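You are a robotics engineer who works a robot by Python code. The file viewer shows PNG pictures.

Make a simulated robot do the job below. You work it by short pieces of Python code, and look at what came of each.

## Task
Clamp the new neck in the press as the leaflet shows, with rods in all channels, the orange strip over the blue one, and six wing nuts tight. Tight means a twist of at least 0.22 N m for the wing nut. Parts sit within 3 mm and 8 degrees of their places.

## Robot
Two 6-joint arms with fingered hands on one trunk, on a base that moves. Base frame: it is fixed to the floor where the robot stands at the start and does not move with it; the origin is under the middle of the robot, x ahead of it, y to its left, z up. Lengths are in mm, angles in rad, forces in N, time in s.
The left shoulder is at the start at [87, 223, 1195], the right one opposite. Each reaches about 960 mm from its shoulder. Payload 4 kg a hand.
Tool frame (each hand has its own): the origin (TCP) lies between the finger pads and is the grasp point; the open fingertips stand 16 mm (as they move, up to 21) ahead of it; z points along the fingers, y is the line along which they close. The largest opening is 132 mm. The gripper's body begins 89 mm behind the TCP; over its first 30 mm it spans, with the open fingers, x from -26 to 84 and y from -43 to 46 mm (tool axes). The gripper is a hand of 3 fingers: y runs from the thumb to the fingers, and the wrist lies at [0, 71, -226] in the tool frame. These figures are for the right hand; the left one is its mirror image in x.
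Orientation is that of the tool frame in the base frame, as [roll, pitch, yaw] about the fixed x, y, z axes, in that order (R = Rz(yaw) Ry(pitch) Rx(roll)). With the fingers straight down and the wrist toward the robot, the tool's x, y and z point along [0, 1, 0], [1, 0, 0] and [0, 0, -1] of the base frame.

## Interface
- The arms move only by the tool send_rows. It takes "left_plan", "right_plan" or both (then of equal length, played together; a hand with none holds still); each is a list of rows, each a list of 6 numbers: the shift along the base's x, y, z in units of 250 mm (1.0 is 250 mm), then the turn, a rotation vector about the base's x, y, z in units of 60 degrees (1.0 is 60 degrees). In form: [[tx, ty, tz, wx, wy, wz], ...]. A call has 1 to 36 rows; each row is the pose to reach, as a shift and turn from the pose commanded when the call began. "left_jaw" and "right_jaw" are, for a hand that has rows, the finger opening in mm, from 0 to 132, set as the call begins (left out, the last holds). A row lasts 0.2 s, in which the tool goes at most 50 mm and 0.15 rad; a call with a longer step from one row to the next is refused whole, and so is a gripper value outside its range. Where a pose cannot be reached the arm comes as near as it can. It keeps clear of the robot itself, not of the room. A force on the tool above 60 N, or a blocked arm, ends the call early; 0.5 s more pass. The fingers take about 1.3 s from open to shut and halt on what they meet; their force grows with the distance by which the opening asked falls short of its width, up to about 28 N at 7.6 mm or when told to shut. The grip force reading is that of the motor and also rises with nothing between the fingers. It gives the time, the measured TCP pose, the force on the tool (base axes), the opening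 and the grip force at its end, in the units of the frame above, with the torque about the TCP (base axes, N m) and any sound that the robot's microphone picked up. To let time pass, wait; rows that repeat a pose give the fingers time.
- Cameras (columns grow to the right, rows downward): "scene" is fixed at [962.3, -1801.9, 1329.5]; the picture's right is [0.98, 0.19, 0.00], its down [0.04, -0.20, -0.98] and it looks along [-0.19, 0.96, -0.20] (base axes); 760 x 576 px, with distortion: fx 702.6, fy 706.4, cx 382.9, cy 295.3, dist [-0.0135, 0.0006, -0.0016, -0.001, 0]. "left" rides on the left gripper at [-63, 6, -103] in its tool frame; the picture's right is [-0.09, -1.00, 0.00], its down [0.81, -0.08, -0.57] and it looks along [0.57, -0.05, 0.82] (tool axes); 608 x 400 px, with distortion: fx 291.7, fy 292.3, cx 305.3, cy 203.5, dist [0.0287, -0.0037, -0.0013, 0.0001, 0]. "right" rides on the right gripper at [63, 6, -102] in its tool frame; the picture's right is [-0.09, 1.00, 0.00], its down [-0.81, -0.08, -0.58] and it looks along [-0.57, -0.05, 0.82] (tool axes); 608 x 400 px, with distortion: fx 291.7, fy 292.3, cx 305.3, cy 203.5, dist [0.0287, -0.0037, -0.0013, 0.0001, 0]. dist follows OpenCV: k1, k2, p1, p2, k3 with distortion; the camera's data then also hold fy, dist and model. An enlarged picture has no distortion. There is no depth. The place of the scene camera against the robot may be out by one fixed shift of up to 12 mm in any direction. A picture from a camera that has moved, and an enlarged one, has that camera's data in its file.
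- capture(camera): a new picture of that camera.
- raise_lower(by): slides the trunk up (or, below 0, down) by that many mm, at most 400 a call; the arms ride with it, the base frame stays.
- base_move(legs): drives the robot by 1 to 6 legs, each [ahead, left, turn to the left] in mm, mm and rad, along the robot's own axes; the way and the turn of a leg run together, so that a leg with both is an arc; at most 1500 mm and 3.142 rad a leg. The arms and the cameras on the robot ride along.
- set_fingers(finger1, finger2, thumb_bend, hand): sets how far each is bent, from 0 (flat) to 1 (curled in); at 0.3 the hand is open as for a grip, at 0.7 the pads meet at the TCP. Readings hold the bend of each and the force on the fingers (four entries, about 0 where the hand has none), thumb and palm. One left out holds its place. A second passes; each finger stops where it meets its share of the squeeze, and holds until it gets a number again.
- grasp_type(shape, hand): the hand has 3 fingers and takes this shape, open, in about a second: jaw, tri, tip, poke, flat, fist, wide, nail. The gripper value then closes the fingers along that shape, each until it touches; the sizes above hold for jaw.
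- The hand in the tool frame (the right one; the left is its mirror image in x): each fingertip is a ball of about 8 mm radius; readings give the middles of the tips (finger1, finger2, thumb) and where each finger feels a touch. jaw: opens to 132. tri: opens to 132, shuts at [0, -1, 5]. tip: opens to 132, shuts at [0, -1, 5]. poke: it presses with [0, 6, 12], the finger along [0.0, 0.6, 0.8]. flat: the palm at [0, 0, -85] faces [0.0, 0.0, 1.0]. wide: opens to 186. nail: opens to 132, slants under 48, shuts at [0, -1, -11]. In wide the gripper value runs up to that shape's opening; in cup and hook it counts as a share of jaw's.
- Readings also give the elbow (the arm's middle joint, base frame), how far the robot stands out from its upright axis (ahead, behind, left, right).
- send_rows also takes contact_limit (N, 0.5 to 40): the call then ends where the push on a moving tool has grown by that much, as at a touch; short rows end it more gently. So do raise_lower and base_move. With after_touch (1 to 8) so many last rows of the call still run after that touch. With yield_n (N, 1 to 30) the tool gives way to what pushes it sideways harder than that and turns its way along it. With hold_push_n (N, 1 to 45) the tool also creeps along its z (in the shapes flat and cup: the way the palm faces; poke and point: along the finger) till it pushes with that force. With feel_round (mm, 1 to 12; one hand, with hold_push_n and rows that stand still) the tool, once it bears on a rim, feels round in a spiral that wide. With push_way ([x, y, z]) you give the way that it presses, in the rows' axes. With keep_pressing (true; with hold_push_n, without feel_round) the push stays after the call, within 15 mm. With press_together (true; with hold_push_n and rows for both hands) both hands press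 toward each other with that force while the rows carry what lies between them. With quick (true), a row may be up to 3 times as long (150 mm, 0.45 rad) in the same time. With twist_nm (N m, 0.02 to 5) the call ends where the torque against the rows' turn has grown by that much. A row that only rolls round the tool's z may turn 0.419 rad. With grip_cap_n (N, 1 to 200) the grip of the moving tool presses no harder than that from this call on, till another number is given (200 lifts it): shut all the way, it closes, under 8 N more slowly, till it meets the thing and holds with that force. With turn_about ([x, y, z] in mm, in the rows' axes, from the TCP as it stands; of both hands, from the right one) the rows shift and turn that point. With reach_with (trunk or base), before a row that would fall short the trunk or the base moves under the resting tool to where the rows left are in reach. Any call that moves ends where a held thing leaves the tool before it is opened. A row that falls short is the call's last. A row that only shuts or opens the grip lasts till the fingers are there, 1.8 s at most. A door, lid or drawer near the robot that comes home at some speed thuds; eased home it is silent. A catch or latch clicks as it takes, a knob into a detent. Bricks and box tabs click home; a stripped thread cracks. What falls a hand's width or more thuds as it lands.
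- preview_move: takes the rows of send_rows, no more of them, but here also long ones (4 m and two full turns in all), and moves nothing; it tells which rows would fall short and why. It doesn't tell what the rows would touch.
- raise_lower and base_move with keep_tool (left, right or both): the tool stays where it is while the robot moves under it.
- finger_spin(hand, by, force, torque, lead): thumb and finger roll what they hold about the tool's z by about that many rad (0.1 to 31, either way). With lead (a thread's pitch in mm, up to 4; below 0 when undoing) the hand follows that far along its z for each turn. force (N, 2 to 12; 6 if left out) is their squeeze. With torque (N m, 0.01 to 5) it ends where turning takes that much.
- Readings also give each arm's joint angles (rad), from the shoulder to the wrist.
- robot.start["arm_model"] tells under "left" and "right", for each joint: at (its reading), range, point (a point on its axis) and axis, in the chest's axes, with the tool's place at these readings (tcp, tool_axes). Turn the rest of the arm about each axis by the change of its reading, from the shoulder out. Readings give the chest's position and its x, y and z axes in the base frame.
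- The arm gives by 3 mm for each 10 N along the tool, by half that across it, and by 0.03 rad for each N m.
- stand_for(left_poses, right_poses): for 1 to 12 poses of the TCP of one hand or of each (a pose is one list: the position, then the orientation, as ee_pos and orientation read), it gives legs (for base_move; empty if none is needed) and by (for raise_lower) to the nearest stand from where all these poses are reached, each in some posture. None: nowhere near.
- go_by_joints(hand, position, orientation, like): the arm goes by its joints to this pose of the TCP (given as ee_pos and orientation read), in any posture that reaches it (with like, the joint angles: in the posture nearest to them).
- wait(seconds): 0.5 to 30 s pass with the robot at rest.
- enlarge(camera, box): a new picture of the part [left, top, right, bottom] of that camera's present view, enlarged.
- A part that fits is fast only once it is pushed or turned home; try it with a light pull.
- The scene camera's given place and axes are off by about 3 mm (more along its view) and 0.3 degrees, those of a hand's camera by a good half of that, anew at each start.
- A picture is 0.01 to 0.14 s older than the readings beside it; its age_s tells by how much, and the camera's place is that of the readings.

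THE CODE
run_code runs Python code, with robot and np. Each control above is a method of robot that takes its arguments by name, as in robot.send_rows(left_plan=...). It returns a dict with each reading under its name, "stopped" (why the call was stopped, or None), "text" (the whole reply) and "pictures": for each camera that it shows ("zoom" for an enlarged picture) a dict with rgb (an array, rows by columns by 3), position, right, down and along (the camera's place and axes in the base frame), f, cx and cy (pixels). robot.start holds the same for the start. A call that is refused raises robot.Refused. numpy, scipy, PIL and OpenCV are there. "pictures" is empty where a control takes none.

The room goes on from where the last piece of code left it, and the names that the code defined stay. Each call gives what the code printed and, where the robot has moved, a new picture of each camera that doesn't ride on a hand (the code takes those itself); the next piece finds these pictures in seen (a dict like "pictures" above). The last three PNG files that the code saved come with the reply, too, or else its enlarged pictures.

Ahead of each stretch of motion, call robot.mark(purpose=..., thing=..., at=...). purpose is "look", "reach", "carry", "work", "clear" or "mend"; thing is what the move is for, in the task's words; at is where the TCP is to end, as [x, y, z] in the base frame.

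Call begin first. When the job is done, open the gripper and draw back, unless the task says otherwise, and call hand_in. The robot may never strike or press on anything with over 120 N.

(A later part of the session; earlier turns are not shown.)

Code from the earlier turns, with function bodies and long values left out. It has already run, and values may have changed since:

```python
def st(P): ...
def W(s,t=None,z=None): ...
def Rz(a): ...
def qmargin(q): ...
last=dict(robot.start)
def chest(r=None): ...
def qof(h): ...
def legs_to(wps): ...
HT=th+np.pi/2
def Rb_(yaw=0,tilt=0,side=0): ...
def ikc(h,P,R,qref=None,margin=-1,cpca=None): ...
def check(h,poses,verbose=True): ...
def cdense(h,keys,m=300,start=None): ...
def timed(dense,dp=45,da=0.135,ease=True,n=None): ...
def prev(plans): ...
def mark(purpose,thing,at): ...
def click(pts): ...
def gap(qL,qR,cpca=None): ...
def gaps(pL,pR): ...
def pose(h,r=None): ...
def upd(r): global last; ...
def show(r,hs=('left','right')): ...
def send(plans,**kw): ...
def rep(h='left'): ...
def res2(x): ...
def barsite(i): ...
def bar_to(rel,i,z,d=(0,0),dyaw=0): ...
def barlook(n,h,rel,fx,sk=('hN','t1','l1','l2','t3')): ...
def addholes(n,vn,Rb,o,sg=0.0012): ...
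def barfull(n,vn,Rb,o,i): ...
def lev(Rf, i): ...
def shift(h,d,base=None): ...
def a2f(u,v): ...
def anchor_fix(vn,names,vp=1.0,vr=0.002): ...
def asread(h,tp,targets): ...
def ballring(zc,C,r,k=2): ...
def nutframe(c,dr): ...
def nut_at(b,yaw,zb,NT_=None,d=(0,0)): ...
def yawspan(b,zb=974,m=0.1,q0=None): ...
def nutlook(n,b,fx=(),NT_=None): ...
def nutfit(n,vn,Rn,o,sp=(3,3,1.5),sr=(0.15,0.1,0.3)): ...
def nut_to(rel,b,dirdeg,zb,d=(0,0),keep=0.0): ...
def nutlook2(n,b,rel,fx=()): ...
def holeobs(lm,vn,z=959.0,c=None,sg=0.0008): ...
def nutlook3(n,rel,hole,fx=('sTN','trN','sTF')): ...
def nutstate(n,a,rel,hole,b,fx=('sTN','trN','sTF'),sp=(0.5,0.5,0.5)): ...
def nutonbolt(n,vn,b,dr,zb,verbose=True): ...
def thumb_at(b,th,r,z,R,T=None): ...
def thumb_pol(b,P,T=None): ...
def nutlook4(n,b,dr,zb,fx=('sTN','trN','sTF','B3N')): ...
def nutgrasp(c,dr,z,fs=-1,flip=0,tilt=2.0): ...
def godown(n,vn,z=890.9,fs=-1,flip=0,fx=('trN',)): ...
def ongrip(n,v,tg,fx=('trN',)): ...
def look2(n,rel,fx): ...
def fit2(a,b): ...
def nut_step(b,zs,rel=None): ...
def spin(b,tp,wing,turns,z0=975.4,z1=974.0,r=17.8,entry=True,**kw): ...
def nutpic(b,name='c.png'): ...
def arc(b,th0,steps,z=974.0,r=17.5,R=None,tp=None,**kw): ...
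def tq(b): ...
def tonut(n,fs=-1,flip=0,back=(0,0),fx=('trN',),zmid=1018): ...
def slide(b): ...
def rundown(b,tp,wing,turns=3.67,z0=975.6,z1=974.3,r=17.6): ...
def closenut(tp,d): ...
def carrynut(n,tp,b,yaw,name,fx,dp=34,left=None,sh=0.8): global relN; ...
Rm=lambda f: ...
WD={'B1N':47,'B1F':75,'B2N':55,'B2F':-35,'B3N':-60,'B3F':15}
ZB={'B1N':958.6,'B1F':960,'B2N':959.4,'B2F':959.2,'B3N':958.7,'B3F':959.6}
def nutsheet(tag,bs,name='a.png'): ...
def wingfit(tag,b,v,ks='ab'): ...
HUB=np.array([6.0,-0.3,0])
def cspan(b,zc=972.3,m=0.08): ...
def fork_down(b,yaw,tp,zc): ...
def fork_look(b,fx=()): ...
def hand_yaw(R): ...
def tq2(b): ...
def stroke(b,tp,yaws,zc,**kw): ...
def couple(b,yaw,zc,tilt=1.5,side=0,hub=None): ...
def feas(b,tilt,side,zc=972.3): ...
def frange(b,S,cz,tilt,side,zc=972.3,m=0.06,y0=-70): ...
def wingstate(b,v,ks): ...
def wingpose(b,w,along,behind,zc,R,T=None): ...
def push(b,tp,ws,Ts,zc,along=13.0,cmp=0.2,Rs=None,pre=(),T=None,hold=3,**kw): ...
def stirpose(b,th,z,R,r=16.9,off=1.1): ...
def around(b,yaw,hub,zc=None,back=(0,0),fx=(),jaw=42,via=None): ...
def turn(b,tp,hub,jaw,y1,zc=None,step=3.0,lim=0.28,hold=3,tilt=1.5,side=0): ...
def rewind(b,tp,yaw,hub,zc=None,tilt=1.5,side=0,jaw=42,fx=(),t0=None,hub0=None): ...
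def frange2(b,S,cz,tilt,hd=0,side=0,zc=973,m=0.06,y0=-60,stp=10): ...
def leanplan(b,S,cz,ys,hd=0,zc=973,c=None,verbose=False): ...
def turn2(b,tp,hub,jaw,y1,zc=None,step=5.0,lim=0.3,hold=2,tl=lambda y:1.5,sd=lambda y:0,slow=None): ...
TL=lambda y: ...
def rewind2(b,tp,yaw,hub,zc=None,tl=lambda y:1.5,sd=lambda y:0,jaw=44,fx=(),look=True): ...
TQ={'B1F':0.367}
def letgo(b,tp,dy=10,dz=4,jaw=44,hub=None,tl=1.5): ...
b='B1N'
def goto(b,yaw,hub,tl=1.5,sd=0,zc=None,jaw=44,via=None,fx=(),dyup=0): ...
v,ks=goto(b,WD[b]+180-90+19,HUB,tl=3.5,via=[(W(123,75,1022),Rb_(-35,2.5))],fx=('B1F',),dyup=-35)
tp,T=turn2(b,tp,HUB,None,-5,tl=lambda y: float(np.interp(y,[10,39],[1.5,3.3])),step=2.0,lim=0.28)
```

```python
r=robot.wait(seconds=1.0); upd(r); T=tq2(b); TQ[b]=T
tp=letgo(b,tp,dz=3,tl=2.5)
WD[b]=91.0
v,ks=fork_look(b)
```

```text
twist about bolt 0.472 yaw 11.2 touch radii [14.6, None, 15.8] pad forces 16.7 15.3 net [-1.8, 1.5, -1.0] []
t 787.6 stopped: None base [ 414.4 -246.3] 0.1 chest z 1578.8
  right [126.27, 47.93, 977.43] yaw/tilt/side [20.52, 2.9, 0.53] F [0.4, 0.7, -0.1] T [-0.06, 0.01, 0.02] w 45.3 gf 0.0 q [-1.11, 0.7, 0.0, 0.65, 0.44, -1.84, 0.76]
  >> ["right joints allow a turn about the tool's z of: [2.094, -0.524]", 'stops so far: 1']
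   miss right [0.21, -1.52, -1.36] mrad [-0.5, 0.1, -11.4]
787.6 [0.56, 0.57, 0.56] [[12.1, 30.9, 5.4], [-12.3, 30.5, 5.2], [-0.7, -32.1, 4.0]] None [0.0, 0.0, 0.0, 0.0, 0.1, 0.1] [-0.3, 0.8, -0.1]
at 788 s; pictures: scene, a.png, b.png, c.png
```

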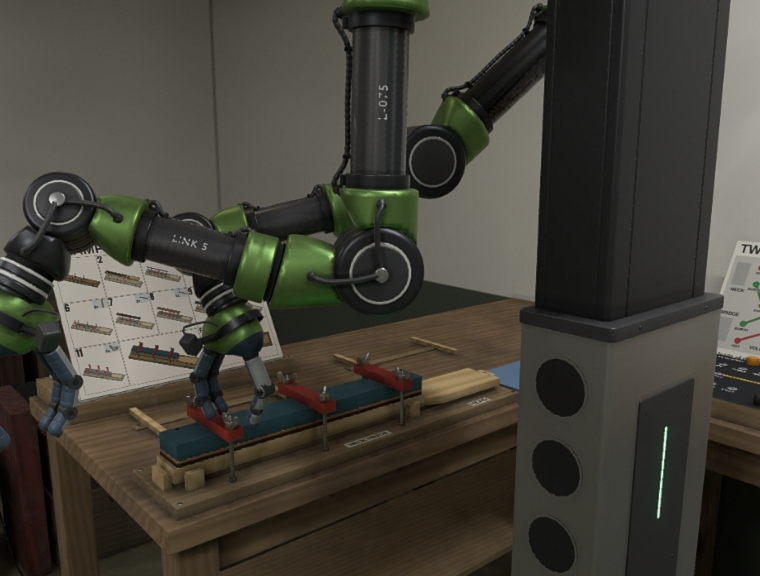

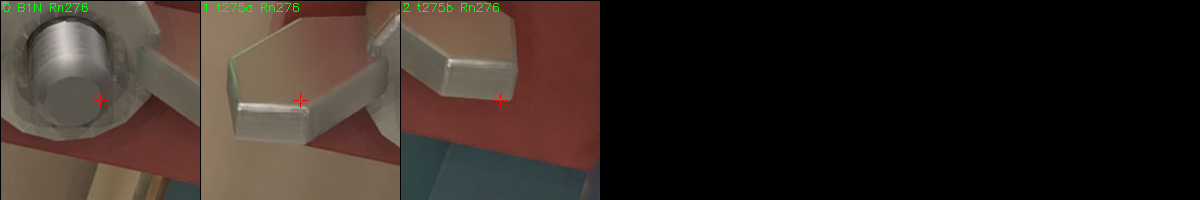

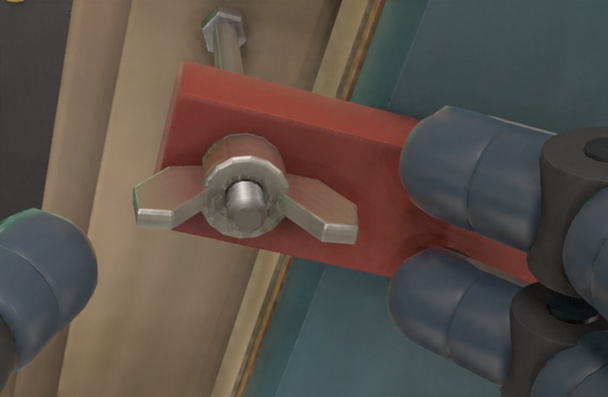

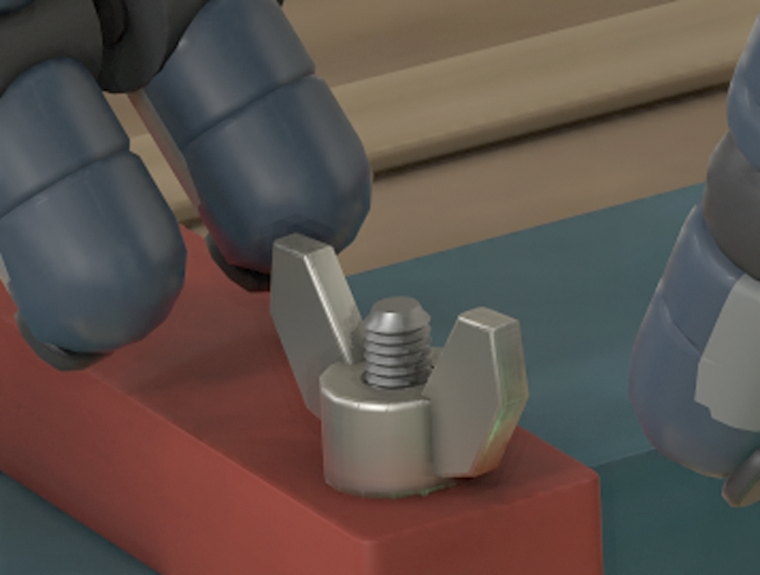

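```python
click([(72,100),(271,123),(480,80)]); tp=wingstate(b,v,ks)
for S in ((520,-243),(540,-243),(560,-243),(580,-243),(600,-243),(560,-270),(580,-280)):
    for cz in (1579,1550,1520):
        print(S,cz,[(bb,tl,frange2(bb,S,cz,tl,stp=5)) for bb in ('B2N','B2F') for tl in (1.5,4,7)])
print(WD)
```

```text
B1N wings 98.3 base 958.04 res [-0.2, -0.1, -0.1, -0.1, 0.5, 0.2] tcp [125.71, 49.7, 977.56] hub in tool [6.7, 0.6, -0.0]
   finger1 along wing 28.7 behind it 11.7 h 15.6 
   finger2 along wing 33.4 behind it -12.2 h 16.0 
   thumb along wing 30.2 behind it 14.1 h 13.9 twist if alone 0.026
(520, -243) 1579 [('B2N', 1.5, [-105, 10]), ('B2N', 4, [-105, 10]), ('B2N', 7, [-100, 15]), ('B2F', 1.5, [-115, 25]), ('B2F', 4, [-115, 170]), ('B2F', 7, [-110, 170])]
(520, -243) 1550 [('B2N', 1.5, [-105, 0]), ('B2N', 4, [-100, 0]), ('B2N', 7, [-100, 0]), ('B2F', 1.5, [-115, 5]), ('B2F', 4, [-110, 5]), ('B2F', 7, [-110, 10])]
(520, -243) 1520 [('B2N', 1.5, [-100, -10]), ('B2N', 4, [-100, -10]), ('B2N', 7, [-100, -10]), ('B2F', 1.5, [-110, -10]), ('B2F', 4, [-110, -10]), ('B2F', 7, [-110, -5])]
(540, -243) 1579 [('B2N', 1.5, [-100, 15]), ('B2N', 4, [-100, 20]), ('B2N', 7, [-100, 20]), ('B2F', 1.5, [-110, 5]), ('B2F', 4, [-110, 15]), ('B2F', 7, [-110, 50])]
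(540, -243) 1550 [('B2N', 1.5, [-100, 5]), ('B2N', 4, [-100, 5]), ('B2N', 7, [-100, 5]), ('B2F', 1.5, [-110, 25]), ('B2F', 4, [-110, 170]), ('B2F', 7, [-110, 25])]
(540, -243) 1520 [('B2N', 1.5, [-100, -5]), ('B2N', 4, [-100, -5]), ('B2N', 7, [-100, -5]), ('B2F', 1.5, [-110, 0]), ('B2F', 4, [-110, 0]), ('B2F', 7, [-110, 0])]
(560, -243) 1579 [('B2N', 1.5, [-100, 170]), ('B2N', 4, [-100, 35]), ('B2N', 7, [-100, 35]), ('B2F', 1.5, [-110, -15]), ('B2F', 4, [-110, -5]), ('B2F', 7, [-110, 5])]
(560, -243) 1550 [('B2N', 1.5, [-100, 10]), ('B2N', 4, [-100, 10]), ('B2N', 7, [-100, 15]), ('B2F', 1.5, [-110, 5]), ('B2F', 4, [-110, 15]), ('B2F', 7, [-110, 45])]
(560, -243) 1520 [('B2N', 1.5, [-100, 0]), ('B2N', 4, [-100, 0]), ('B2N', 7, [-100, 0]), ('B2F', 1.5, [-110, 25]), ('B2F', 4, [-110, 15]), ('B2F', 7, [-110, 15])]
(580, -243) 1579 [('B2N', 1.5, [-100, 30]), ('B2N', 4, [-100, 55]), ('B2N', 7, [-100, 170]), ('B2F', 1.5, [-110, -25]), ('B2F', 4, [-110, -25]), ('B2F', 7, [-110, -15])]
(580, -243) 1550 [('B2N', 1.5, [-100, 25]), ('B2N', 4, [-100, 20]), ('B2N', 7, [-100, 25]), ('B2F', 1.5, [-110, -10]), ('B2F', 4, [-110, -5]), ('B2F', 7, [-110, 5])]
(580, -243) 1520 [('B2N', 1.5, [-100, 5]), ('B2N', 4, [-100, 5]), ('B2N', 7, [-100, 10]), ('B2F', 1.5, [-110, 5]), ('B2F', 4, [-110, 15]), ('B2F', 7, [-110, 40])]
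(600, -243) 1579 [('B2N', 1.5, [-100, 10]), ('B2N', 4, [-100, 20]), ('B2N', 7, [-100, 40]), ('B2F', 1.5, [-110, -40]), ('B2F', 4, [-110, -40]), ('B2F', 7, [-110, -40])]
(600, -243) 1550 [('B2N', 1.5, [-100, 30]), ('B2N', 4, [-100, 50]), ('B2N', 7, [-100, 170]), ('B2F', 1.5, [-110, -25]), ('B2F', 4, [-110, -25]), ('B2F', 7, [-110, -15])]
(600, -243) 1520 [('B2N', 1.5, [-100, 15]), ('B2N', 4, [-100, 15]), ('B2N', 7, [-100, 15]), ('B2F', 1.5, [-110, -15]), ('B2F', 4, [-110, -5]), ('B2F', 7, [-110, 5])]
(560, -270) 1579 [('B2N', 1.5, [-105, 40]), ('B2N', 4, [-105, 170]), ('B2N', 7, [-105, 170]), ('B2F', 1.5, [-115, -30]), ('B2F', 4, [-115, -25]), ('B2F', 7, [-115, -15])]
(560, -270) 1550 [('B2N', 1.5, [-105, 15]), ('B2N', 4, [-105, 15]), ('B2N', 7, [-105, 15]), ('B2F', 1.5, [-115, -15]), ('B2F', 4, [-115, -5]), ('B2F', 7, [-110, 10])]
(560, -270) 1520 [('B2N', 1.5, [-105, 0]), ('B2N', 4, [-105, 0]), ('B2N', 7, [-100, 0]), ('B2F', 1.5, [-110, 5]), ('B2F', 4, [-110, 15]), ('B2F', 7, [-110, 45])]
(580, -280) 1579 [('B2N', 1.5, [-105, 10]), ('B2N', 4, [-105, 20]), ('B2N', 7, [-105, 45]), ('B2F', 1.5, [-115, -50]), ('B2F', 4, [-115, -45]), ('B2F', 7, [-115, -45])]
(580, -280) 1550 [('B2N', 1.5, [-105, 30]), ('B2N', 4, [-105, 60]), ('B2N', 7, [-105, 40]), ('B2F', 1.5, [-115, -35]), ('B2F', 4, [-115, -30]), ('B2F', 7, [-110, -25])]
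(580, -280) 1520 [('B2N', 1.5, [-105, 10]), ('B2N', 4, [-105, 10]), ('B2N', 7, [-105, 10]), ('B2F', 1.5, [-110, -20]), ('B2F', 4, [-110, -15]), ('B2F', 7, [-110, -5])]
{'B1N': np.float64(98.34643893273032), 'B1F': -3.0, 'B2N': np.float64(50.61324820484771), 'B2F': np.float64(-56.10467884709165), 'B3N': np.float64(-86.26855813006453), 'B3F': np.float64(-1.6198875616609503)}
at 788 s; pictures: none, as the robot has not moved
```

```python
def strokeok(b,S,cz,ys,tl,sd=lambda y:0,hd=0):
    c=(W(S[0],S[1],cz),Rz(HT+np.deg2rad(hd))); q=ikc('right',*couple(b,-60,973,1.5),np.array([-0.9,0.4,0,1.2,0.45,-1.1,2.0]),cpca=c); o=[]
    for y in ys:
        q2=ikc('right',*couple(b,y,973,tl(y),sd(y),hub=HUB),q,cpca=c)
        if q2 is None: o.append((y,None)); break
        q=q2; o.append((y,round(float(qmargin(q)),2),round(float(q[3]),2),round(gap(qof('left'),q,cpca=c))))
    return o
for S in ((550,-250),(555,-255),(560,-255),(560,-262)):
    for cz in (1550,1540,1530):
        print(S,cz,'F',strokeok('B2F',S,cz,[-30,0,20,40,54],lambda y: float(np.interp(y,[0,45],[1.5,6])))[2:])
    print(S,1582,'N',strokeok('B2N',S,1582,[-30,0,20,40,60,75,91],lambda y: float(np.interp(y,[10,45],[1.5,3])))[2:])
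```

```text
(550, -250) 1550 F [(20, 0.19, 0.38, 137), (40, 0.16, 0.35, 127), (54, 0.17, 0.31, 121)]
(550, -250) 1540 F [(20, 0.13, 0.5, 137), (40, 0.09, 0.48, 128), (54, 0.08, 0.46, 122)]
(550, -250) 1530 F [(20, 0.08, 0.58, 138), (40, 0.03, 0.56, 129), (54, 0.03, 0.55, 123)]
(550, -250) 1582 N [(20, 0.1, 0.79, 90), (40, 0.04, 0.7, 77), (60, 0.02, 0.64, 58), (75, 0.03, 0.63, 43), (91, 0.06, 0.66, 28)]
(555, -255) 1550 F [(20, None)]
(555, -255) 1540 F [(20, 0.21, 0.33, 137), (40, 0.19, 0.27, 127), (54, None)]
(555, -255) 1530 F [(20, 0.13, 0.47, 137), (40, 0.09, 0.44, 128), (54, 0.09, 0.42, 122)]
(555, -255) 1582 N [(20, 0.12, 0.73, 93), (40, 0.07, 0.63, 80), (60, 0.06, 0.56, 61), (75, 0.07, 0.54, 46), (91, 0.1, 0.58, 30)]
(560, -255) 1550 F [(20, None)]
(560, -255) 1540 F [(20, None)]
(560, -255) 1530 F [(20, 0.17, 0.37, 136), (40, 0.15, 0.33, 126), (54, 0.16, 0.27, 119)]
(560, -255) 1582 N [(20, 0.14, 0.69, 93), (40, 0.09, 0.58, 78), (60, 0.09, 0.49, 59), (75, 0.11, 0.47, 44), (91, 0.12, 0.52, 28)]
(560, -262) 1550 F []
(560, -262) 1540 F [(20, None)]
(560, -262) 1530 F [(20, None)]
(560, -262) 1582 N [(20, 0.15, 0.65, 98), (40, 0.11, 0.53, 84), (60, 0.12, 0.43, 65), (75, 0.14, 0.41, 50), (91, 0.15, 0.47, 34)]
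at 788 s; pictures: none, as the robot has not moved
```

```python
R0=pose('right')[1]; p0=st(pose('right')[0])
pr=timed(cdense('right',[(W(p0+[0,0,24]),Rb_(8,2.5)),(W(134,110,1040),Rb_(0,3)),(W(140,160,1052),Rb_(5,4))]),dp=35); m,_=check('right',pr); g=gaps([],pr)
assert m>0.03 and g>12 and prev({'right':pr})
mark('reach','wing nuts',W(282,152,1005)); send({'right':pr}); rep('right')
r=robot.base_move(legs=legs_to([(556,-254,HT)])); upd(r); show(r); cp,ca=chest()
print(st(np.array(last['left_ee_pos'])),st(np.array(last['right_ee_pos'])))
```

```text
right: 7 rows, min margin 0.08 at 6, max dq 0.14, elbow z>= 1296, end q [-0.92, 0.77, 0.0, 0.75, 0.49, -1.93, 0.92]
  arm gap 73 at 1
every row is in reach
t 789.6 stopped: None base [ 414.4 -246.3] 0.2 chest z 1579.3
  right [139.08, 160.46, 1053.32] yaw/tilt/side [4.88, 4.0, -0.21] F [-0.3, 1.4, 0.6] T [0.04, 0.02, 0.01] w 44.7 gf 0.1 q [-0.93, 0.78, 0.0, 0.75, 0.49, -1.93, 0.92]
  >> ["right joints allow a turn about the tool's z of: [2.094, -3.84]", 'stops so far: 1']
   miss right [-0.92, 0.46, 1.32] mrad [-0.3, 3.6, -1.9]
789.6 [0.56, 0.57, 0.56] [[12.2, 30.4, 5.1], [-12.3, 30.5, 5.2], [-0.1, -31.4, 4.6]] None [0.1, 0.0, 0.1, 0.0, 0.0, 0.1] [-1.3, 0.6, 0.6]
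t 791.8 stopped: None base [ 564.4 -255.8] -0.6 chest z 1577.8
  left [-1.58, 3.03, 1037.56] yaw/tilt/side [-82.52, 1.77, 0.21] F [-0.4, 0.0, -0.9] T [0.0, 0.0, 0.01] w 36.3 gf 0.1 q [0.99, -0.12, 0.0, 1.99, -0.43, -1.35, -2.44]
  right [282.5, 153.31, 1052.35] yaw/tilt/side [4.45, 4.02, 0.0] F [0.2, 0.0, 0.4] T [-0.0, -0.01, 0.0] w 44.7 gf 0.1 q [-0.93, 0.78, 0.0, 0.75, 0.49, -1.93, 0.92]
  >> ['stops so far: 1']
[  -3.2    3.6 1036.5] [ 282.8  153.  1053.1]
at 792 s; pictures: scene
```

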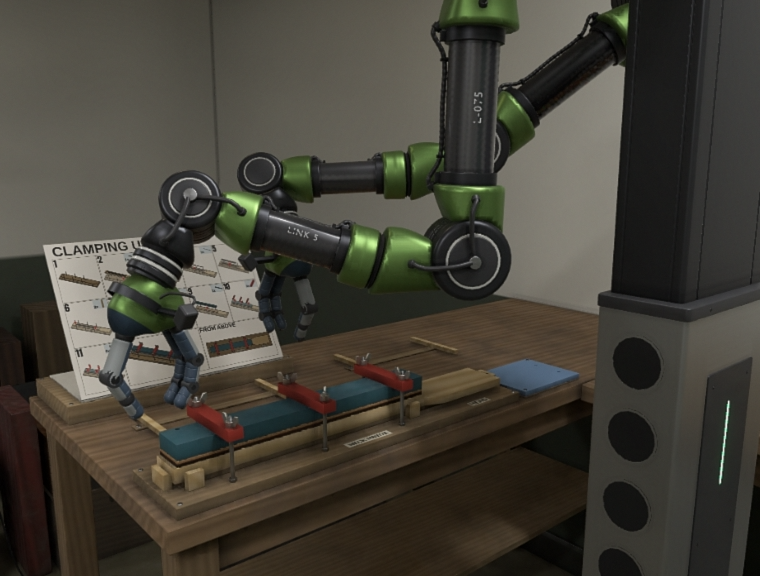

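```python
def strokeok2(b,dz,ys,tl,sd=lambda y:0):
    c=(cp+[0,0,dz],ca); q=ikc('right',*couple(b,-60,973,1.5),np.array([-0.9,0.4,0,1.2,0.45,-1.1,2.0]),cpca=c); o=[]
    for y in ys:
        q2=ikc('right',*couple(b,y,973.5,tl(y),sd(y),hub=HUB),q,cpca=c)
        if q2 is None: o.append((y,None)); break
        q=q2; o.append((y,round(float(qmargin(q)),2),round(float(q[3]),2),round(gap(qof('left'),q,cpca=c))))
    return o
for dz in (-40,-48,-55,-62):
    for t1 in (6,7.5):
        print(dz,t1,strokeok2('B2F',dz,[-30,0,20,40,52],lambda y: float(np.interp(y,[-5,45],[1.5,t1])))[1:])
for dz in (0,6):
    print(dz,strokeok2('B2N',dz,[-30,0,20,40,60,75,91],lambda y: float(np.interp(y,[10,45],[1.5,3])))[2:])
```

```text
-40 6 [(0, 0.22, 0.55, 144), (20, 0.19, 0.36, 134), (40, 0.19, 0.27, 123), (52, None)]
-40 7.5 [(0, 0.22, 0.56, 144), (20, 0.17, 0.44, 133), (40, 0.12, 0.46, 124), (52, 0.11, 0.46, 120)]
-48 6 [(0, 0.18, 0.61, 145), (20, 0.13, 0.46, 133), (40, 0.1, 0.42, 124), (52, 0.1, 0.4, 119)]
-48 7.5 [(0, 0.18, 0.61, 144), (20, 0.12, 0.51, 133), (40, 0.07, 0.53, 125), (52, 0.06, 0.53, 120)]
-55 6 [(0, 0.16, 0.65, 145), (20, 0.09, 0.52, 134), (40, 0.06, 0.49, 124), (52, 0.05, 0.47, 120)]
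-55 7.5 [(0, 0.16, 0.65, 145), (20, 0.09, 0.57, 134), (40, 0.03, 0.58, 125), (52, 0.02, 0.58, 121)]
-62 6 [(0, 0.13, 0.69, 146), (20, 0.06, 0.58, 133), (40, 0.02, 0.55, 123), (52, 0.01, 0.53, 119)]
-62 7.5 [(0, 0.13, 0.69, 146), (20, 0.05, 0.61, 132), (40, 0.0, 0.63, 122), (52, -0.01, 0.63, 118)]
0 [(20, 0.12, 0.74, 90), (40, 0.06, 0.64, 73), (60, 0.05, 0.57, 54), (75, 0.06, 0.55, 39), (91, 0.09, 0.59, 23)]
6 [(20, 0.14, 0.7, 90), (40, 0.09, 0.6, 74), (60, 0.08, 0.51, 55), (75, 0.1, 0.5, 40), (91, 0.12, 0.54, 24)]
at 792 s; pictures: none, as the robot has not moved
```

```python
b='B2F'
mark('reach','wing nuts',couple(b,52,ZB[b]+15,6)[0])
r=robot.raise_lower(by=-47); upd(r); show(r); cp,ca=chest()
TL=lambda y: float(np.interp(y,[-5,45],[1.5,6.2]))
zc=ZB[b]+15.3; tgt=couple(b,51,zc,6.2,hub=HUB)
pr=timed(cdense('right',[couple(b,14,zc+14,4.5,hub=HUB),couple(b,32,zc+4,5.5,hub=HUB),tgt]),dp=30); m,_=check('right',pr); g=gaps([],pr); print([st(x[0]).round().tolist() for x in pr])
assert g>12 and m>0.03 and prev({'right':pr})
send({'right':pr},right_jaw=44); rep('right'); v,ks=fork_look(b)
```

```text
t 793.1 stopped: None base [ 564.4 -255.8] -0.6 chest z 1534.0
  left [-1.4, 3.47, 991.21] yaw/tilt/side [-82.45, 1.61, 0.17] F [0.3, -0.3, -0.4] T [0.03, 0.03, -0.02] w 36.3 gf 0.0 q [0.99, -0.12, 0.0, 1.98, -0.43, -1.35, -2.44]
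  right [284.49, 153.22, 1005.45] yaw/tilt/side [4.62, 4.05, -0.09] F [0.3, -0.2, -0.4] T [-0.01, -0.02, -0.04] w 44.7 gf 0.0 q [-0.93, 0.78, 0.0, 0.74, 0.49, -1.92, 0.92]
  >> ['stops so far: 1']
  right: 8 rows, min margin 0.09 at 0, max dq 0.13, elbow z>= 1301, end q [-0.98, 0.97, 0.0, 0.29, 0.05, -1.84, 0.09]
  arm gap 119 at 7
[[285.0, 153.0, 999.0], [285.0, 153.0, 991.0], [285.0, 154.0, 987.0], [284.0, 155.0, 983.0], [284.0, 155.0, 981.0], [284.0, 156.0, 979.0], [283.0, 156.0, 979.0], [283.0, 157.0, 979.0]]
every row is in reach
t 795.3 stopped: None base [ 564.4 -255.8] -0.6 chest z 1531.8
  right [281.24, 157.76, 979.1] yaw/tilt/side [50.87, 6.33, -0.24] F [-0.1, -0.1, 0.1] T [0.03, -0.02, -0.01] w 44.7 gf 0.0 q [-0.98, 0.94, 0.0, 0.36, 0.06, -1.88, 0.09]
  >> ["right joints allow a turn about the tool's z of: [2.793, -3.142]", 'stops so far: 1']
   miss right [-1.87, 1.22, 0.45] mrad [-1.9, 4.4, -1.9]
795.3 [0.56, 0.57, 0.56] [[12.2, 30.4, 5.1], [-12.3, 30.5, 5.2], [-0.1, -31.4, 4.6]] None [0.1, 0.0, 0.1, 0.0, 0.0, 0.0] [0.0, -0.1, 0.1]
at 795 s; pictures: scene, a.png, b.png, c.png
```

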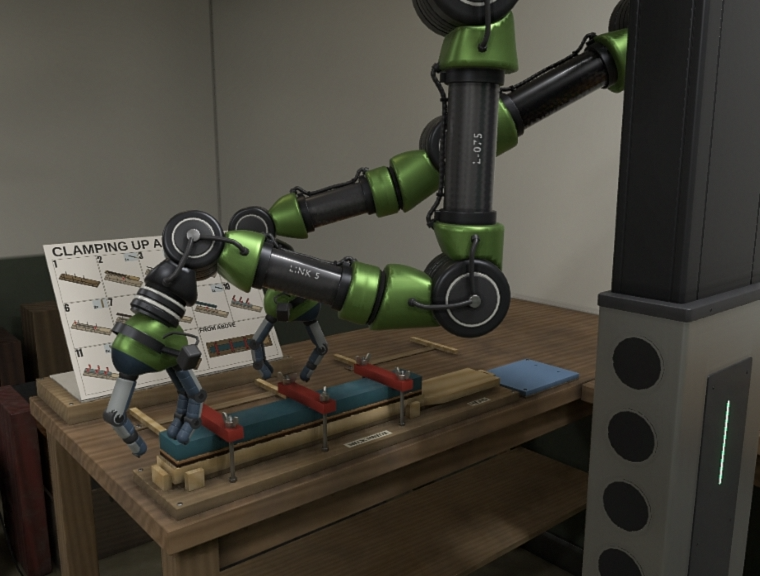

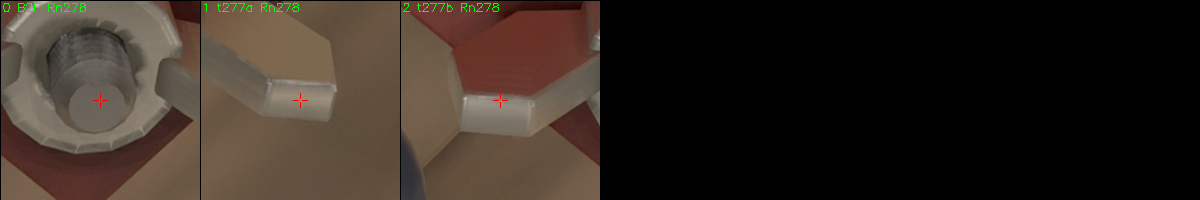

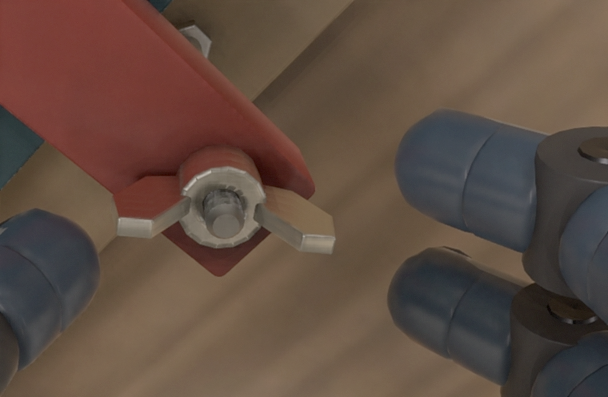

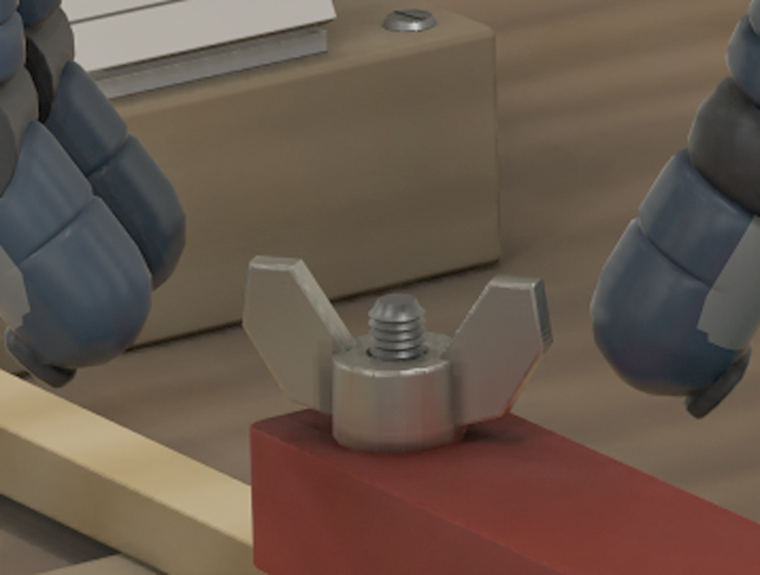

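```python
click([(97,107),(299,100),(497,115)]); tp=wingstate(b,v,ks)
tp,T=turn2(b,tp,HUB,12,-111,zc=ZB[b]+13.4,tl=TL,step=5,lim=0.36)
```

```text
B2F wings -53.6 base 959.07 res [0.1, -0.1, -0.1, -0.1, 0.1, 0.0] tcp [280.76, 157.56, 978.97] hub in tool [5.3, -2.3, -0.2]
   finger1 along wing 30.3 behind it 15.0 h 18.2 
   finger2 along wing 36.6 behind it -8.7 h 18.0 
   thumb along wing 26.1 behind it 12.3 h 11.9 twist if alone -0.003
t 796.3 stopped: None base [ 564.4 -255.8] -0.6 chest z 1531.8
  right [284.57, 156.35, 976.2] yaw/tilt/side [50.9, 6.25, 0.22] F [-0.2, 0.3, -0.1] T [0.02, 0.01, 0.0] w 15.8 gf 14.1 q [-0.99, 0.92, 0.0, 0.39, 0.05, -1.9, 0.1]
  >> ["right joints allow a turn about the tool's z of: [2.793, -3.142]", 'stops so far: 1']
   miss right [0.96, -0.38, -0.69] mrad [3.3, -1.2, 0.3]
796.3 [0.66, 0.67, 0.66] [[11.7, 15.2, 4.1], [-12.3, 12.9, 3.7], [-0.4, -12.8, 3.2]] [[5.3, 13.3, 3.6], None, [6.8, -9.9, 2.6]] [1.0, 0.0, 0.1, 0.0, 1.5, 0.1] [-0.4, 0.0, -0.1]
  right: 35 rows, min margin 0.11 at 0, max dq 0.11, elbow z>= 1206, end q [-0.98, 0.42, 0.0, 1.26, 0.17, -1.02, 2.88]
t 800.5 stopped: stopped in row 19 (right hand): the held thing left the tool; the commanded pose is now the measured one base [ 564.4 -255.9] -0.6 chest z 1531.8
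  right [286.45, 147.79, 977.95] yaw/tilt/side [-30.64, 1.24, 0.49] F [-0.5, 0.3, 0.5] T [0.04, 0.0, 0.04] w 12.1 gf 0.0 q [-0.89, 0.65, 0.0, 0.88, 0.67, -1.64, 1.44]
  >> ["right joints allow a turn about the tool's z of: [1.396, -0.698]", 'stops so far: 1', 'stopped in row 19 (right hand): the held thing left the tool; the commanded pose is now the measured one']
   miss right [7.77, 1.66, 1.76] mrad [-6.8, 3.8, 1401.7]
800.5 [0.66, 0.67, 0.66] [[11.5, 14.0, 5.0], [-11.7, 13.1, 4.8], [0.0, -15.4, 3.4]] [[6.0, 12.5, 4.7], None, None] [0.8, 0.0, 0.0, 0.1, 0.0, 0.0] [-0.6, -0.2, 0.5]
   twist about bolt 0.040 yaw -30.6 touch radii [12.9, None, None] pad forces 0.8 0.0 net [-0.5, 0.3, 0.5] []
   all pads [0.8, 0.0, 0.0, 0.1, 0.0, 0.0]
at 800 s; pictures: scene, b.png, c.png
```

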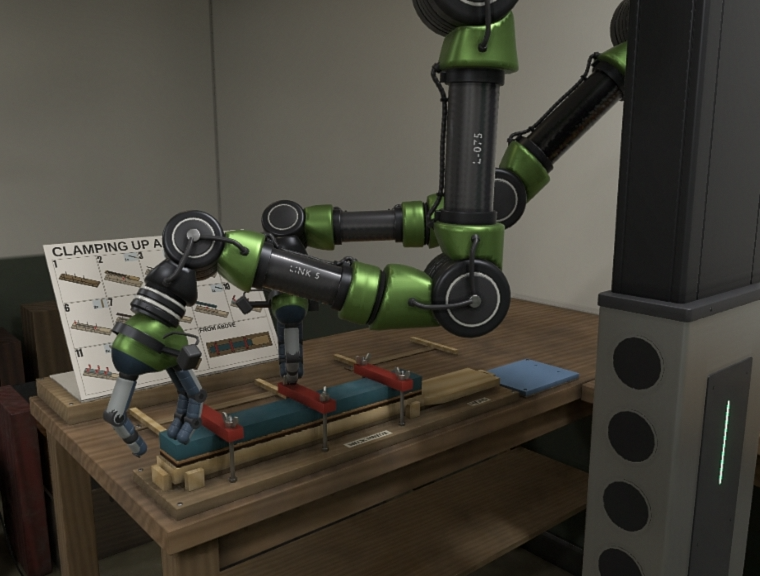

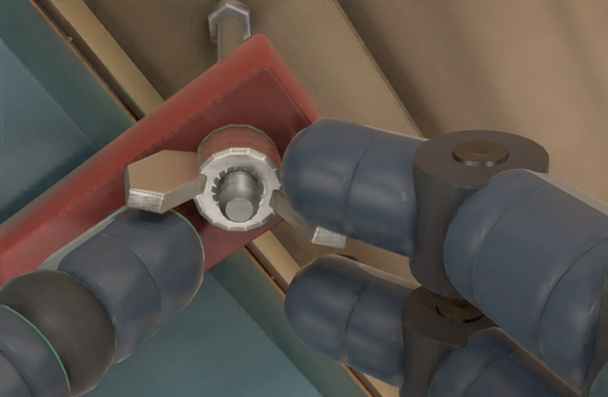

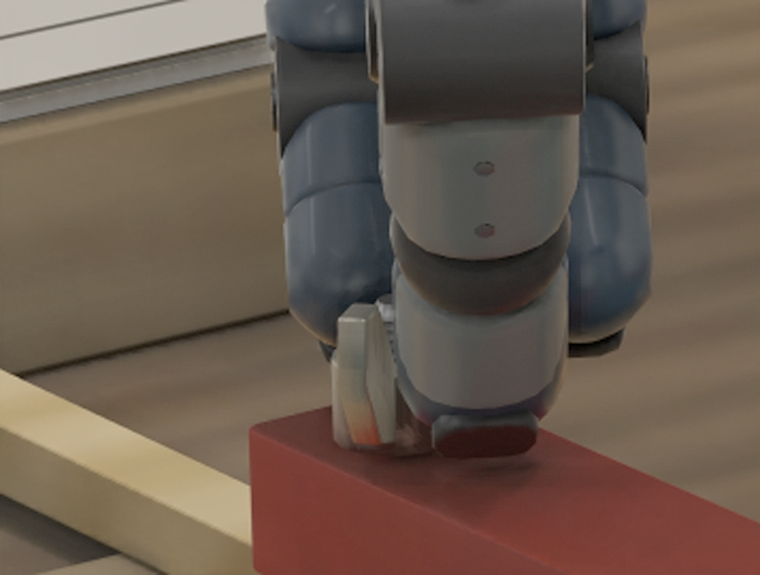

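```python
tp,T=turn2(b,tp,HUB,None,-111,zc=ZB[b]+13.4,tl=TL,step=6,lim=0.33)
```

```text
right: 16 rows, min margin 0.12 at 13, max dq 0.13, elbow z>= 1205, end q [-0.98, 0.41, 0.0, 1.27, 0.17, -1.03, 2.88]
t 803.8 stopped: None base [ 564.4 -255.8] -0.6 chest z 1531.8
  right [278.73, 146.18, 978.55] yaw/tilt/side [-110.4, 1.53, 0.59] F [-0.9, 0.2, -0.8] T [-0.04, -0.0, 0.06] w 12.6 gf 0.0 q [-0.98, 0.42, 0.0, 1.26, 0.18, -1.03, 2.87]
  >> ["right joints allow a turn about the tool's z of: [0.0, -1.92]", 'stops so far: 1']
   miss right [-0.48, 1.16, 0.6] mrad [-3.5, -4.0, 10.5]
803.8 [0.66, 0.67, 0.66] [[11.5, 14.0, 5.0], [-11.7, 13.1, 4.8], [0.0, -15.4, 3.4]] [[6.2, 13.3, 4.9], None, [6.9, -15.2, 2.2]] [2.9, 0.0, 0.1, 0.0, 3.1, 0.1] [-0.7, -0.6, -0.8]
   twist about bolt 0.055 yaw -110.4 touch radii [15.0, None, 13.6] pad forces 2.9 3.1 net [-0.9, 0.2, -0.8] []
   all pads [2.9, 0.0, 0.1, 0.0, 3.1, 0.1]
at 804 s; pictures: scene, b.png, c.png
```

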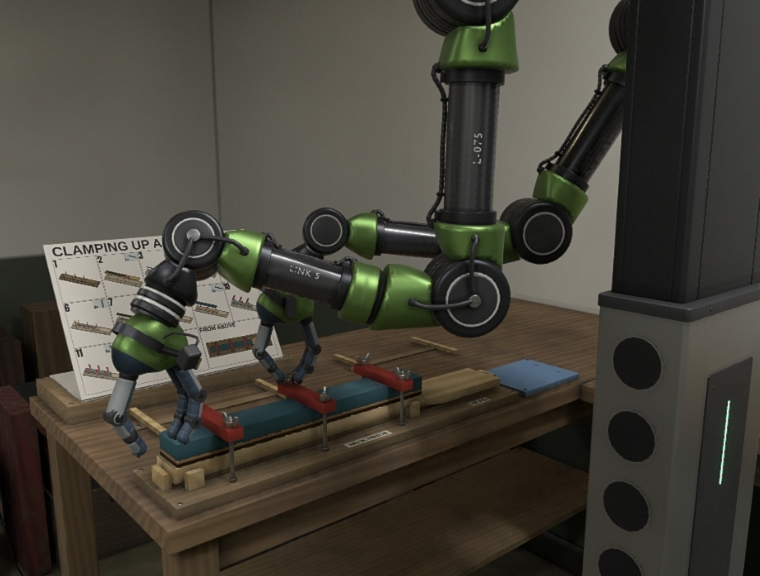

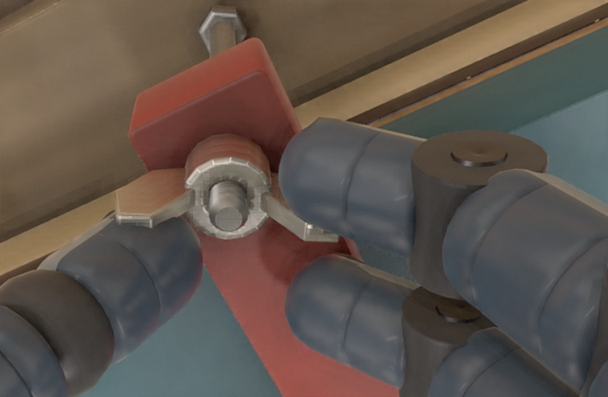

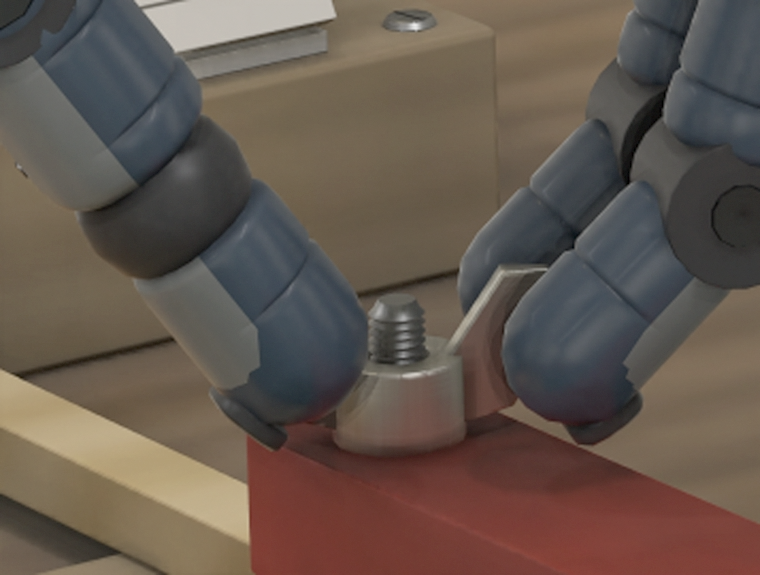

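```python
ZB['B2F']=958.6
tp=letgo(b,tp)
r=robot.raise_lower(by=52); upd(r); show(r); cp,ca=chest()
b='B2N'
v,ks=goto(b,WD[b]-90+20,HUB,tl=1.5,via=[(W(282,85,1020),Rb_(-55,1.5))],dyup=-8)
```

```text
t 804.9 stopped: None base [ 564.4 -255.8] -0.6 chest z 1531.8
  right [280.34, 145.61, 981.16] yaw/tilt/side [-100.68, 1.33, 0.41] F [1.1, 0.7, 0.0] T [-0.0, -0.03, 0.0] w 45.0 gf 0.0 q [-0.96, 0.43, 0.0, 1.26, 0.3, -1.08, 2.66]
  >> ["right joints allow a turn about the tool's z of: [0.175, -1.745]", 'stops so far: 1']
   miss right [0.59, -0.32, -1.39] mrad [3.8, 2.8, -4.8]
804.9 [0.56, 0.57, 0.56] [[12.2, 30.5, 4.9], [-13.1, 30.4, 4.7], [-0.1, -31.0, 3.9]] None [0.0, 0.1, 0.1, 0.0, 0.0, 0.1] [0.1, 1.3, 0.0]
t 806.2 stopped: None base [ 564.4 -255.8] -0.6 chest z 1580.5
  left [-1.01, 2.45, 1041.51] yaw/tilt/side [-82.51, 1.74, 0.16] F [-1.1, -0.1, 0.2] T [0.02, 0.03, 0.0] w 36.3 gf 0.0 q [0.99, -0.12, 0.0, 1.99, -0.43, -1.36, -2.45]
  right [279.57, 146.47, 1033.35] yaw/tilt/side [-100.65, 1.43, 0.4] F [0.4, 0.6, 0.2] T [-0.05, 0.03, -0.01] w 44.5 gf 0.2 q [-0.96, 0.43, 0.0, 1.27, 0.3, -1.09, 2.66]
  >> ['stops so far: 1']
  right: 13 rows, min margin 0.38 at 11, max dq 0.12, elbow z>= 1255, end q [-1.04, 0.5, 0.0, 0.99, 0.66, -1.63, 1.37]
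  arm gap 85 at 9
[[280.0, 141.0, 1033.0], [280.0, 132.0, 1032.0], [280.0, 123.0, 1030.0], [281.0, 113.0, 1028.0], [281.0, 104.0, 1026.0], [282.0, 94.0, 1023.0], [282.0, 84.0, 1020.0], [283.0, 72.0, 1017.0], [283.0, 59.0, 1013.0], [284.0, 49.0, 1007.0], [285.0, 45.0, 999.0], [285.0, 46.0, 985.0], [285.0, 46.0, 978.0]]
every row is in reach
t 810.1 stopped: None base [ 564.4 -255.8] -0.6 chest z 1580.6
  right [284.9, 45.44, 978.94] yaw/tilt/side [-19.48, 1.45, 0.03] F [-0.7, 0.4, -1.0] T [0.02, -0.01, 0.0] w 44.5 gf 0.0 q [-1.04, 0.5, 0.0, 1.0, 0.66, -1.63, 1.37]
  >> ["right joints allow a turn about the tool's z of: [1.396, -2.443]", 'stops so far: 1']
   miss right [-0.05, -0.75, 0.64] mrad [-1.1, -0.2, -1.6]
810.1 [0.56, 0.56, 0.56] [[11.2, 30.6, 6.1], [-13.1, 30.4, 4.7], [-0.1, -31.0, 3.9]] None [0.1, 0.0, 0.0, 0.0, 0.1, 0.0] [-0.7, -0.3, -1.0]
at 810 s; pictures: scene, a.png, b.png, c.png
```

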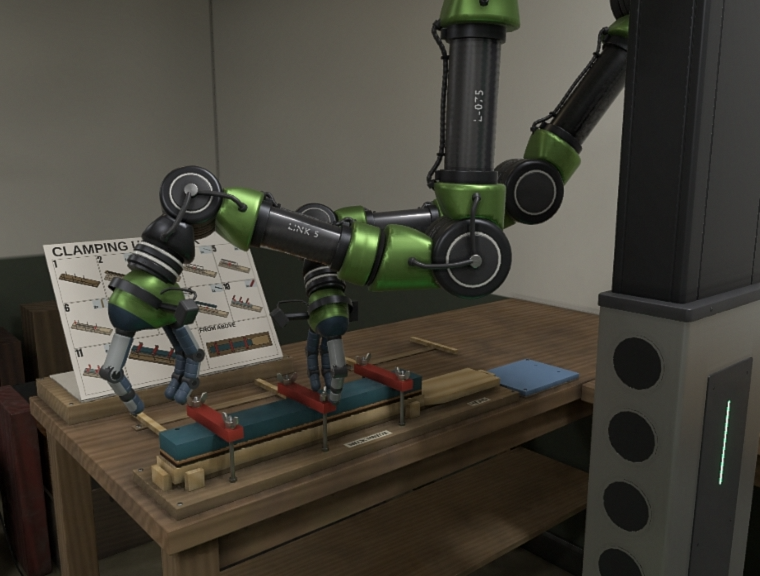

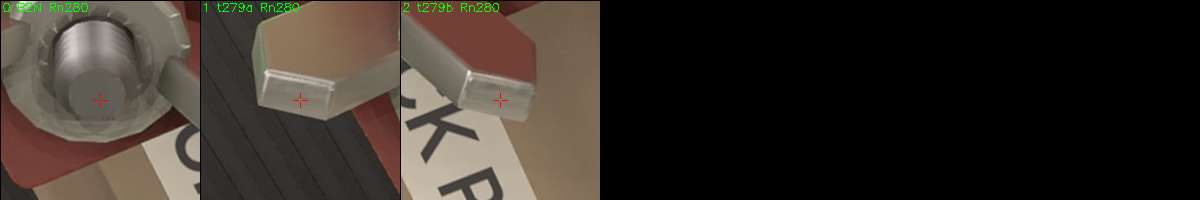

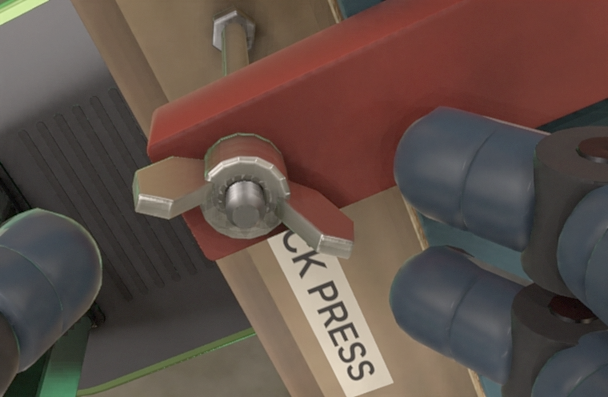

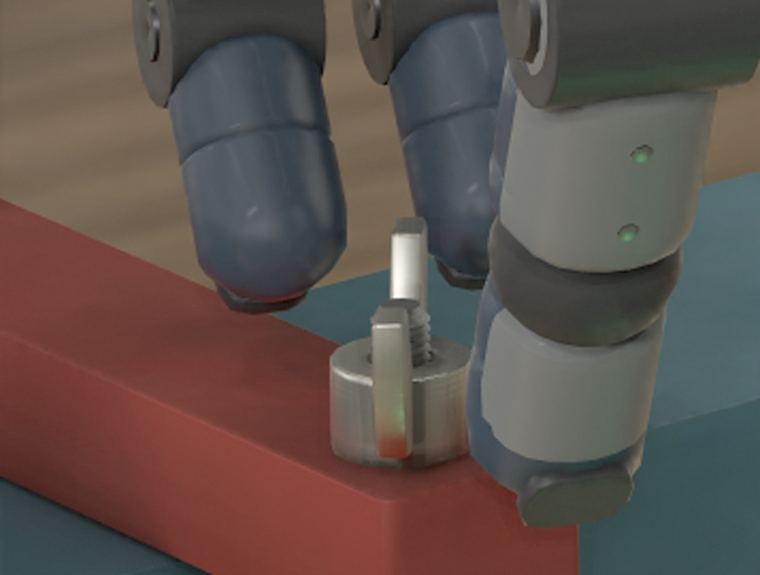

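```python
click([(97,98),(296,95),(497,96)]); tp=wingstate(b,v,ks)
tp,T=turn2(b,tp,HUB,12,-101,step=6,lim=0.36)
print(strokeok2('B2N',0,[-30,0,20,40,50,60,75,88],lambda y: float(np.interp(y,[10,45],[1.5,2.5]))))
```

```text
B2N wings 50.5 base 959.31 res [0.2, 0.3, -0.1, 0.2, -0.1, -0.4] tcp [285.24, 45.54, 978.93] hub in tool [6.5, 0.3, 0.0]
   finger1 along wing 27.0 behind it 14.8 h 14.3 
   finger2 along wing 35.1 behind it -8.1 h 15.7 
   thumb along wing 27.1 behind it 16.9 h 14.9 twist if alone -0.023
t 811.0 stopped: None base [ 564.4 -255.8] -0.6 chest z 1580.6
  right [284.18, 45.81, 976.16] yaw/tilt/side [-19.48, 1.42, 0.04] F [-0.0, -0.6, 0.8] T [0.04, 0.0, 0.0] w 16.4 gf 24.1 q [-1.04, 0.5, 0.0, 0.99, 0.66, -1.62, 1.37]
  >> ["right joints allow a turn about the tool's z of: [1.396, -1.92]", 'stops so far: 1']
   miss right [-0.43, -0.27, -1.16] mrad [-1.6, -0.5, -0.1]
811.0 [0.68, 0.68, 0.66] [[12.0, 12.7, 3.5], [-11.4, 11.9, 4.0], [0.7, -11.2, 2.0]] [None, None, [6.3, -8.7, 3.8]] [0.2, 0.0, 0.1, 0.1, 0.9, 0.1] [0.5, -0.4, 0.8]
  right: 16 rows, min margin 0.16 at 13, max dq 0.14, elbow z>= 1232, end q [-1.14, 0.28, 0.0, 1.32, 0.18, -0.95, 2.85]
t 814.4 stopped: None base [ 564.4 -255.8] -0.6 chest z 1580.5
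  right [277.43, 41.05, 978.55] yaw/tilt/side [-100.77, 1.39, 0.04] F [0.7, 2.1, 0.1] T [0.03, -0.01, 0.02] w 12.5 gf 1.4 q [-1.14, 0.28, 0.0, 1.32, 0.19, -0.96, 2.84]
  >> ["right joints allow a turn about the tool's z of: [0.0, -2.269]", 'stops so far: 1']
   miss right [-0.07, -0.67, 2.39] mrad [0.1, 0.5, 4.2]
814.4 [0.67, 0.67, 0.66] [[11.6, 12.8, 5.6], [-11.6, 14.1, 5.2], [0.4, -13.9, 3.9]] [[5.9, 12.9, 5.8], None, [6.8, -15.3, 2.3]] [2.6, 0.0, 0.0, 0.0, 0.8, 0.0] [-1.2, 1.8, 0.1]
   twist about bolt 0.021 yaw -100.8 touch radii [12.6, None, 15.7] pad forces 2.6 0.8 net [0.7, 2.1, 0.1] []
   all pads [2.6, 0.0, 0.0, 0.0, 0.8, 0.0]
[(-30, 0.47, 1.06, 95), (0, 0.23, 0.85, 94), (20, 0.13, 0.7, 89), (40, 0.09, 0.58, 73), (50, 0.08, 0.52, 63), (60, 0.09, 0.48, 54), (75, 0.1, 0.46, 38), (88, 0.11, 0.49, 25)]
at 814 s; pictures: scene, b.png, c.png
```

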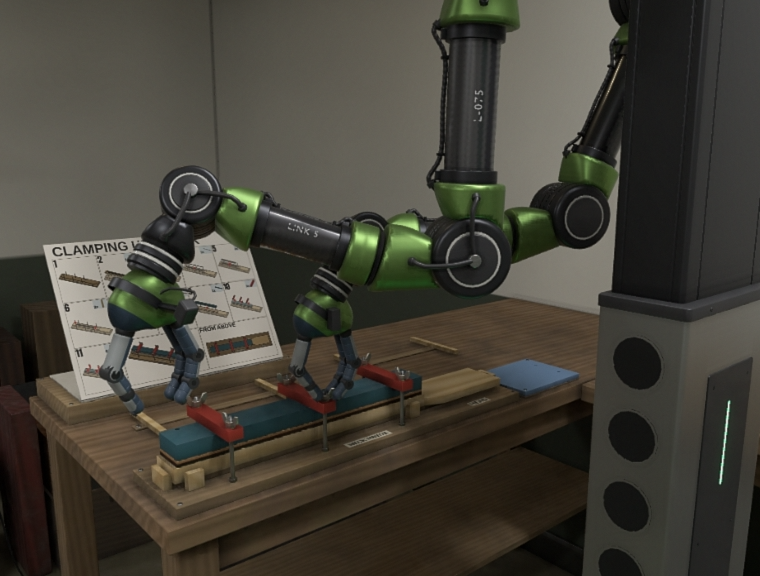

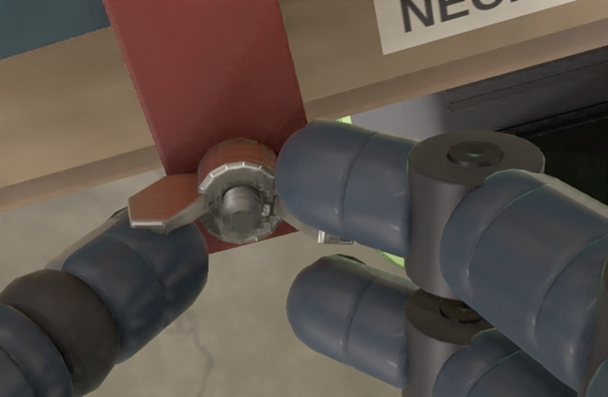

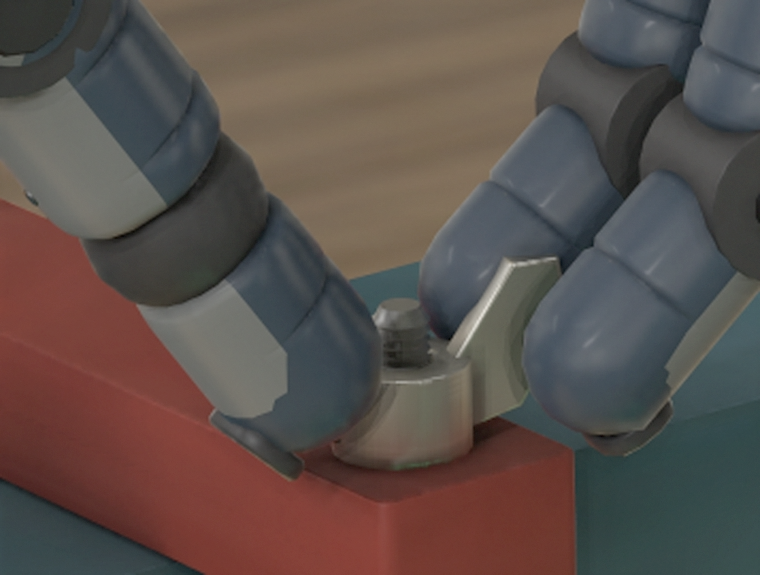

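```python
ZB[b]=959.15
TLN=lambda y: float(np.interp(y,[10,45],[1.5,2.5]))
v,ks=rewind2(b,tp,WD[b]+180-90+17,HUB,tl=TLN)
```

```text
right: 26 rows, min margin 0.08 at 19, max dq 0.17, elbow z>= 1232, end q [-1.19, 0.79, 0.0, 0.49, -0.22, -1.9, -0.34]
  arm gap 24 at 25
every row is in reach
t 821.0 stopped: None base [ 564.4 -255.8] -0.6 chest z 1583.4
  right [279.36, 54.46, 977.75] yaw/tilt/side [87.2, 2.34, -0.19] F [0.2, -0.1, 0.1] T [0.03, -0.02, 0.01] w 44.8 gf 0.1 q [-1.19, 0.8, 0.0, 0.46, -0.22, -1.88, -0.34]
  >> ["right joints allow a turn about the tool's z of: [3.316, -2.618]", 'stops so far: 1']
   miss right [0.81, 1.48, -1.68] mrad [-4.0, -0.7, -0.4]
821.0 [0.57, 0.57, 0.56] [[12.4, 29.5, 5.5], [-11.7, 30.7, 4.2], [0.3, -31.3, 3.7]] None [0.0, 0.0, 0.0, 0.1, 0.0, 0.0] [0.2, 0.1, 0.1]
at 821 s; pictures: scene, a.png, b.png, c.png
```

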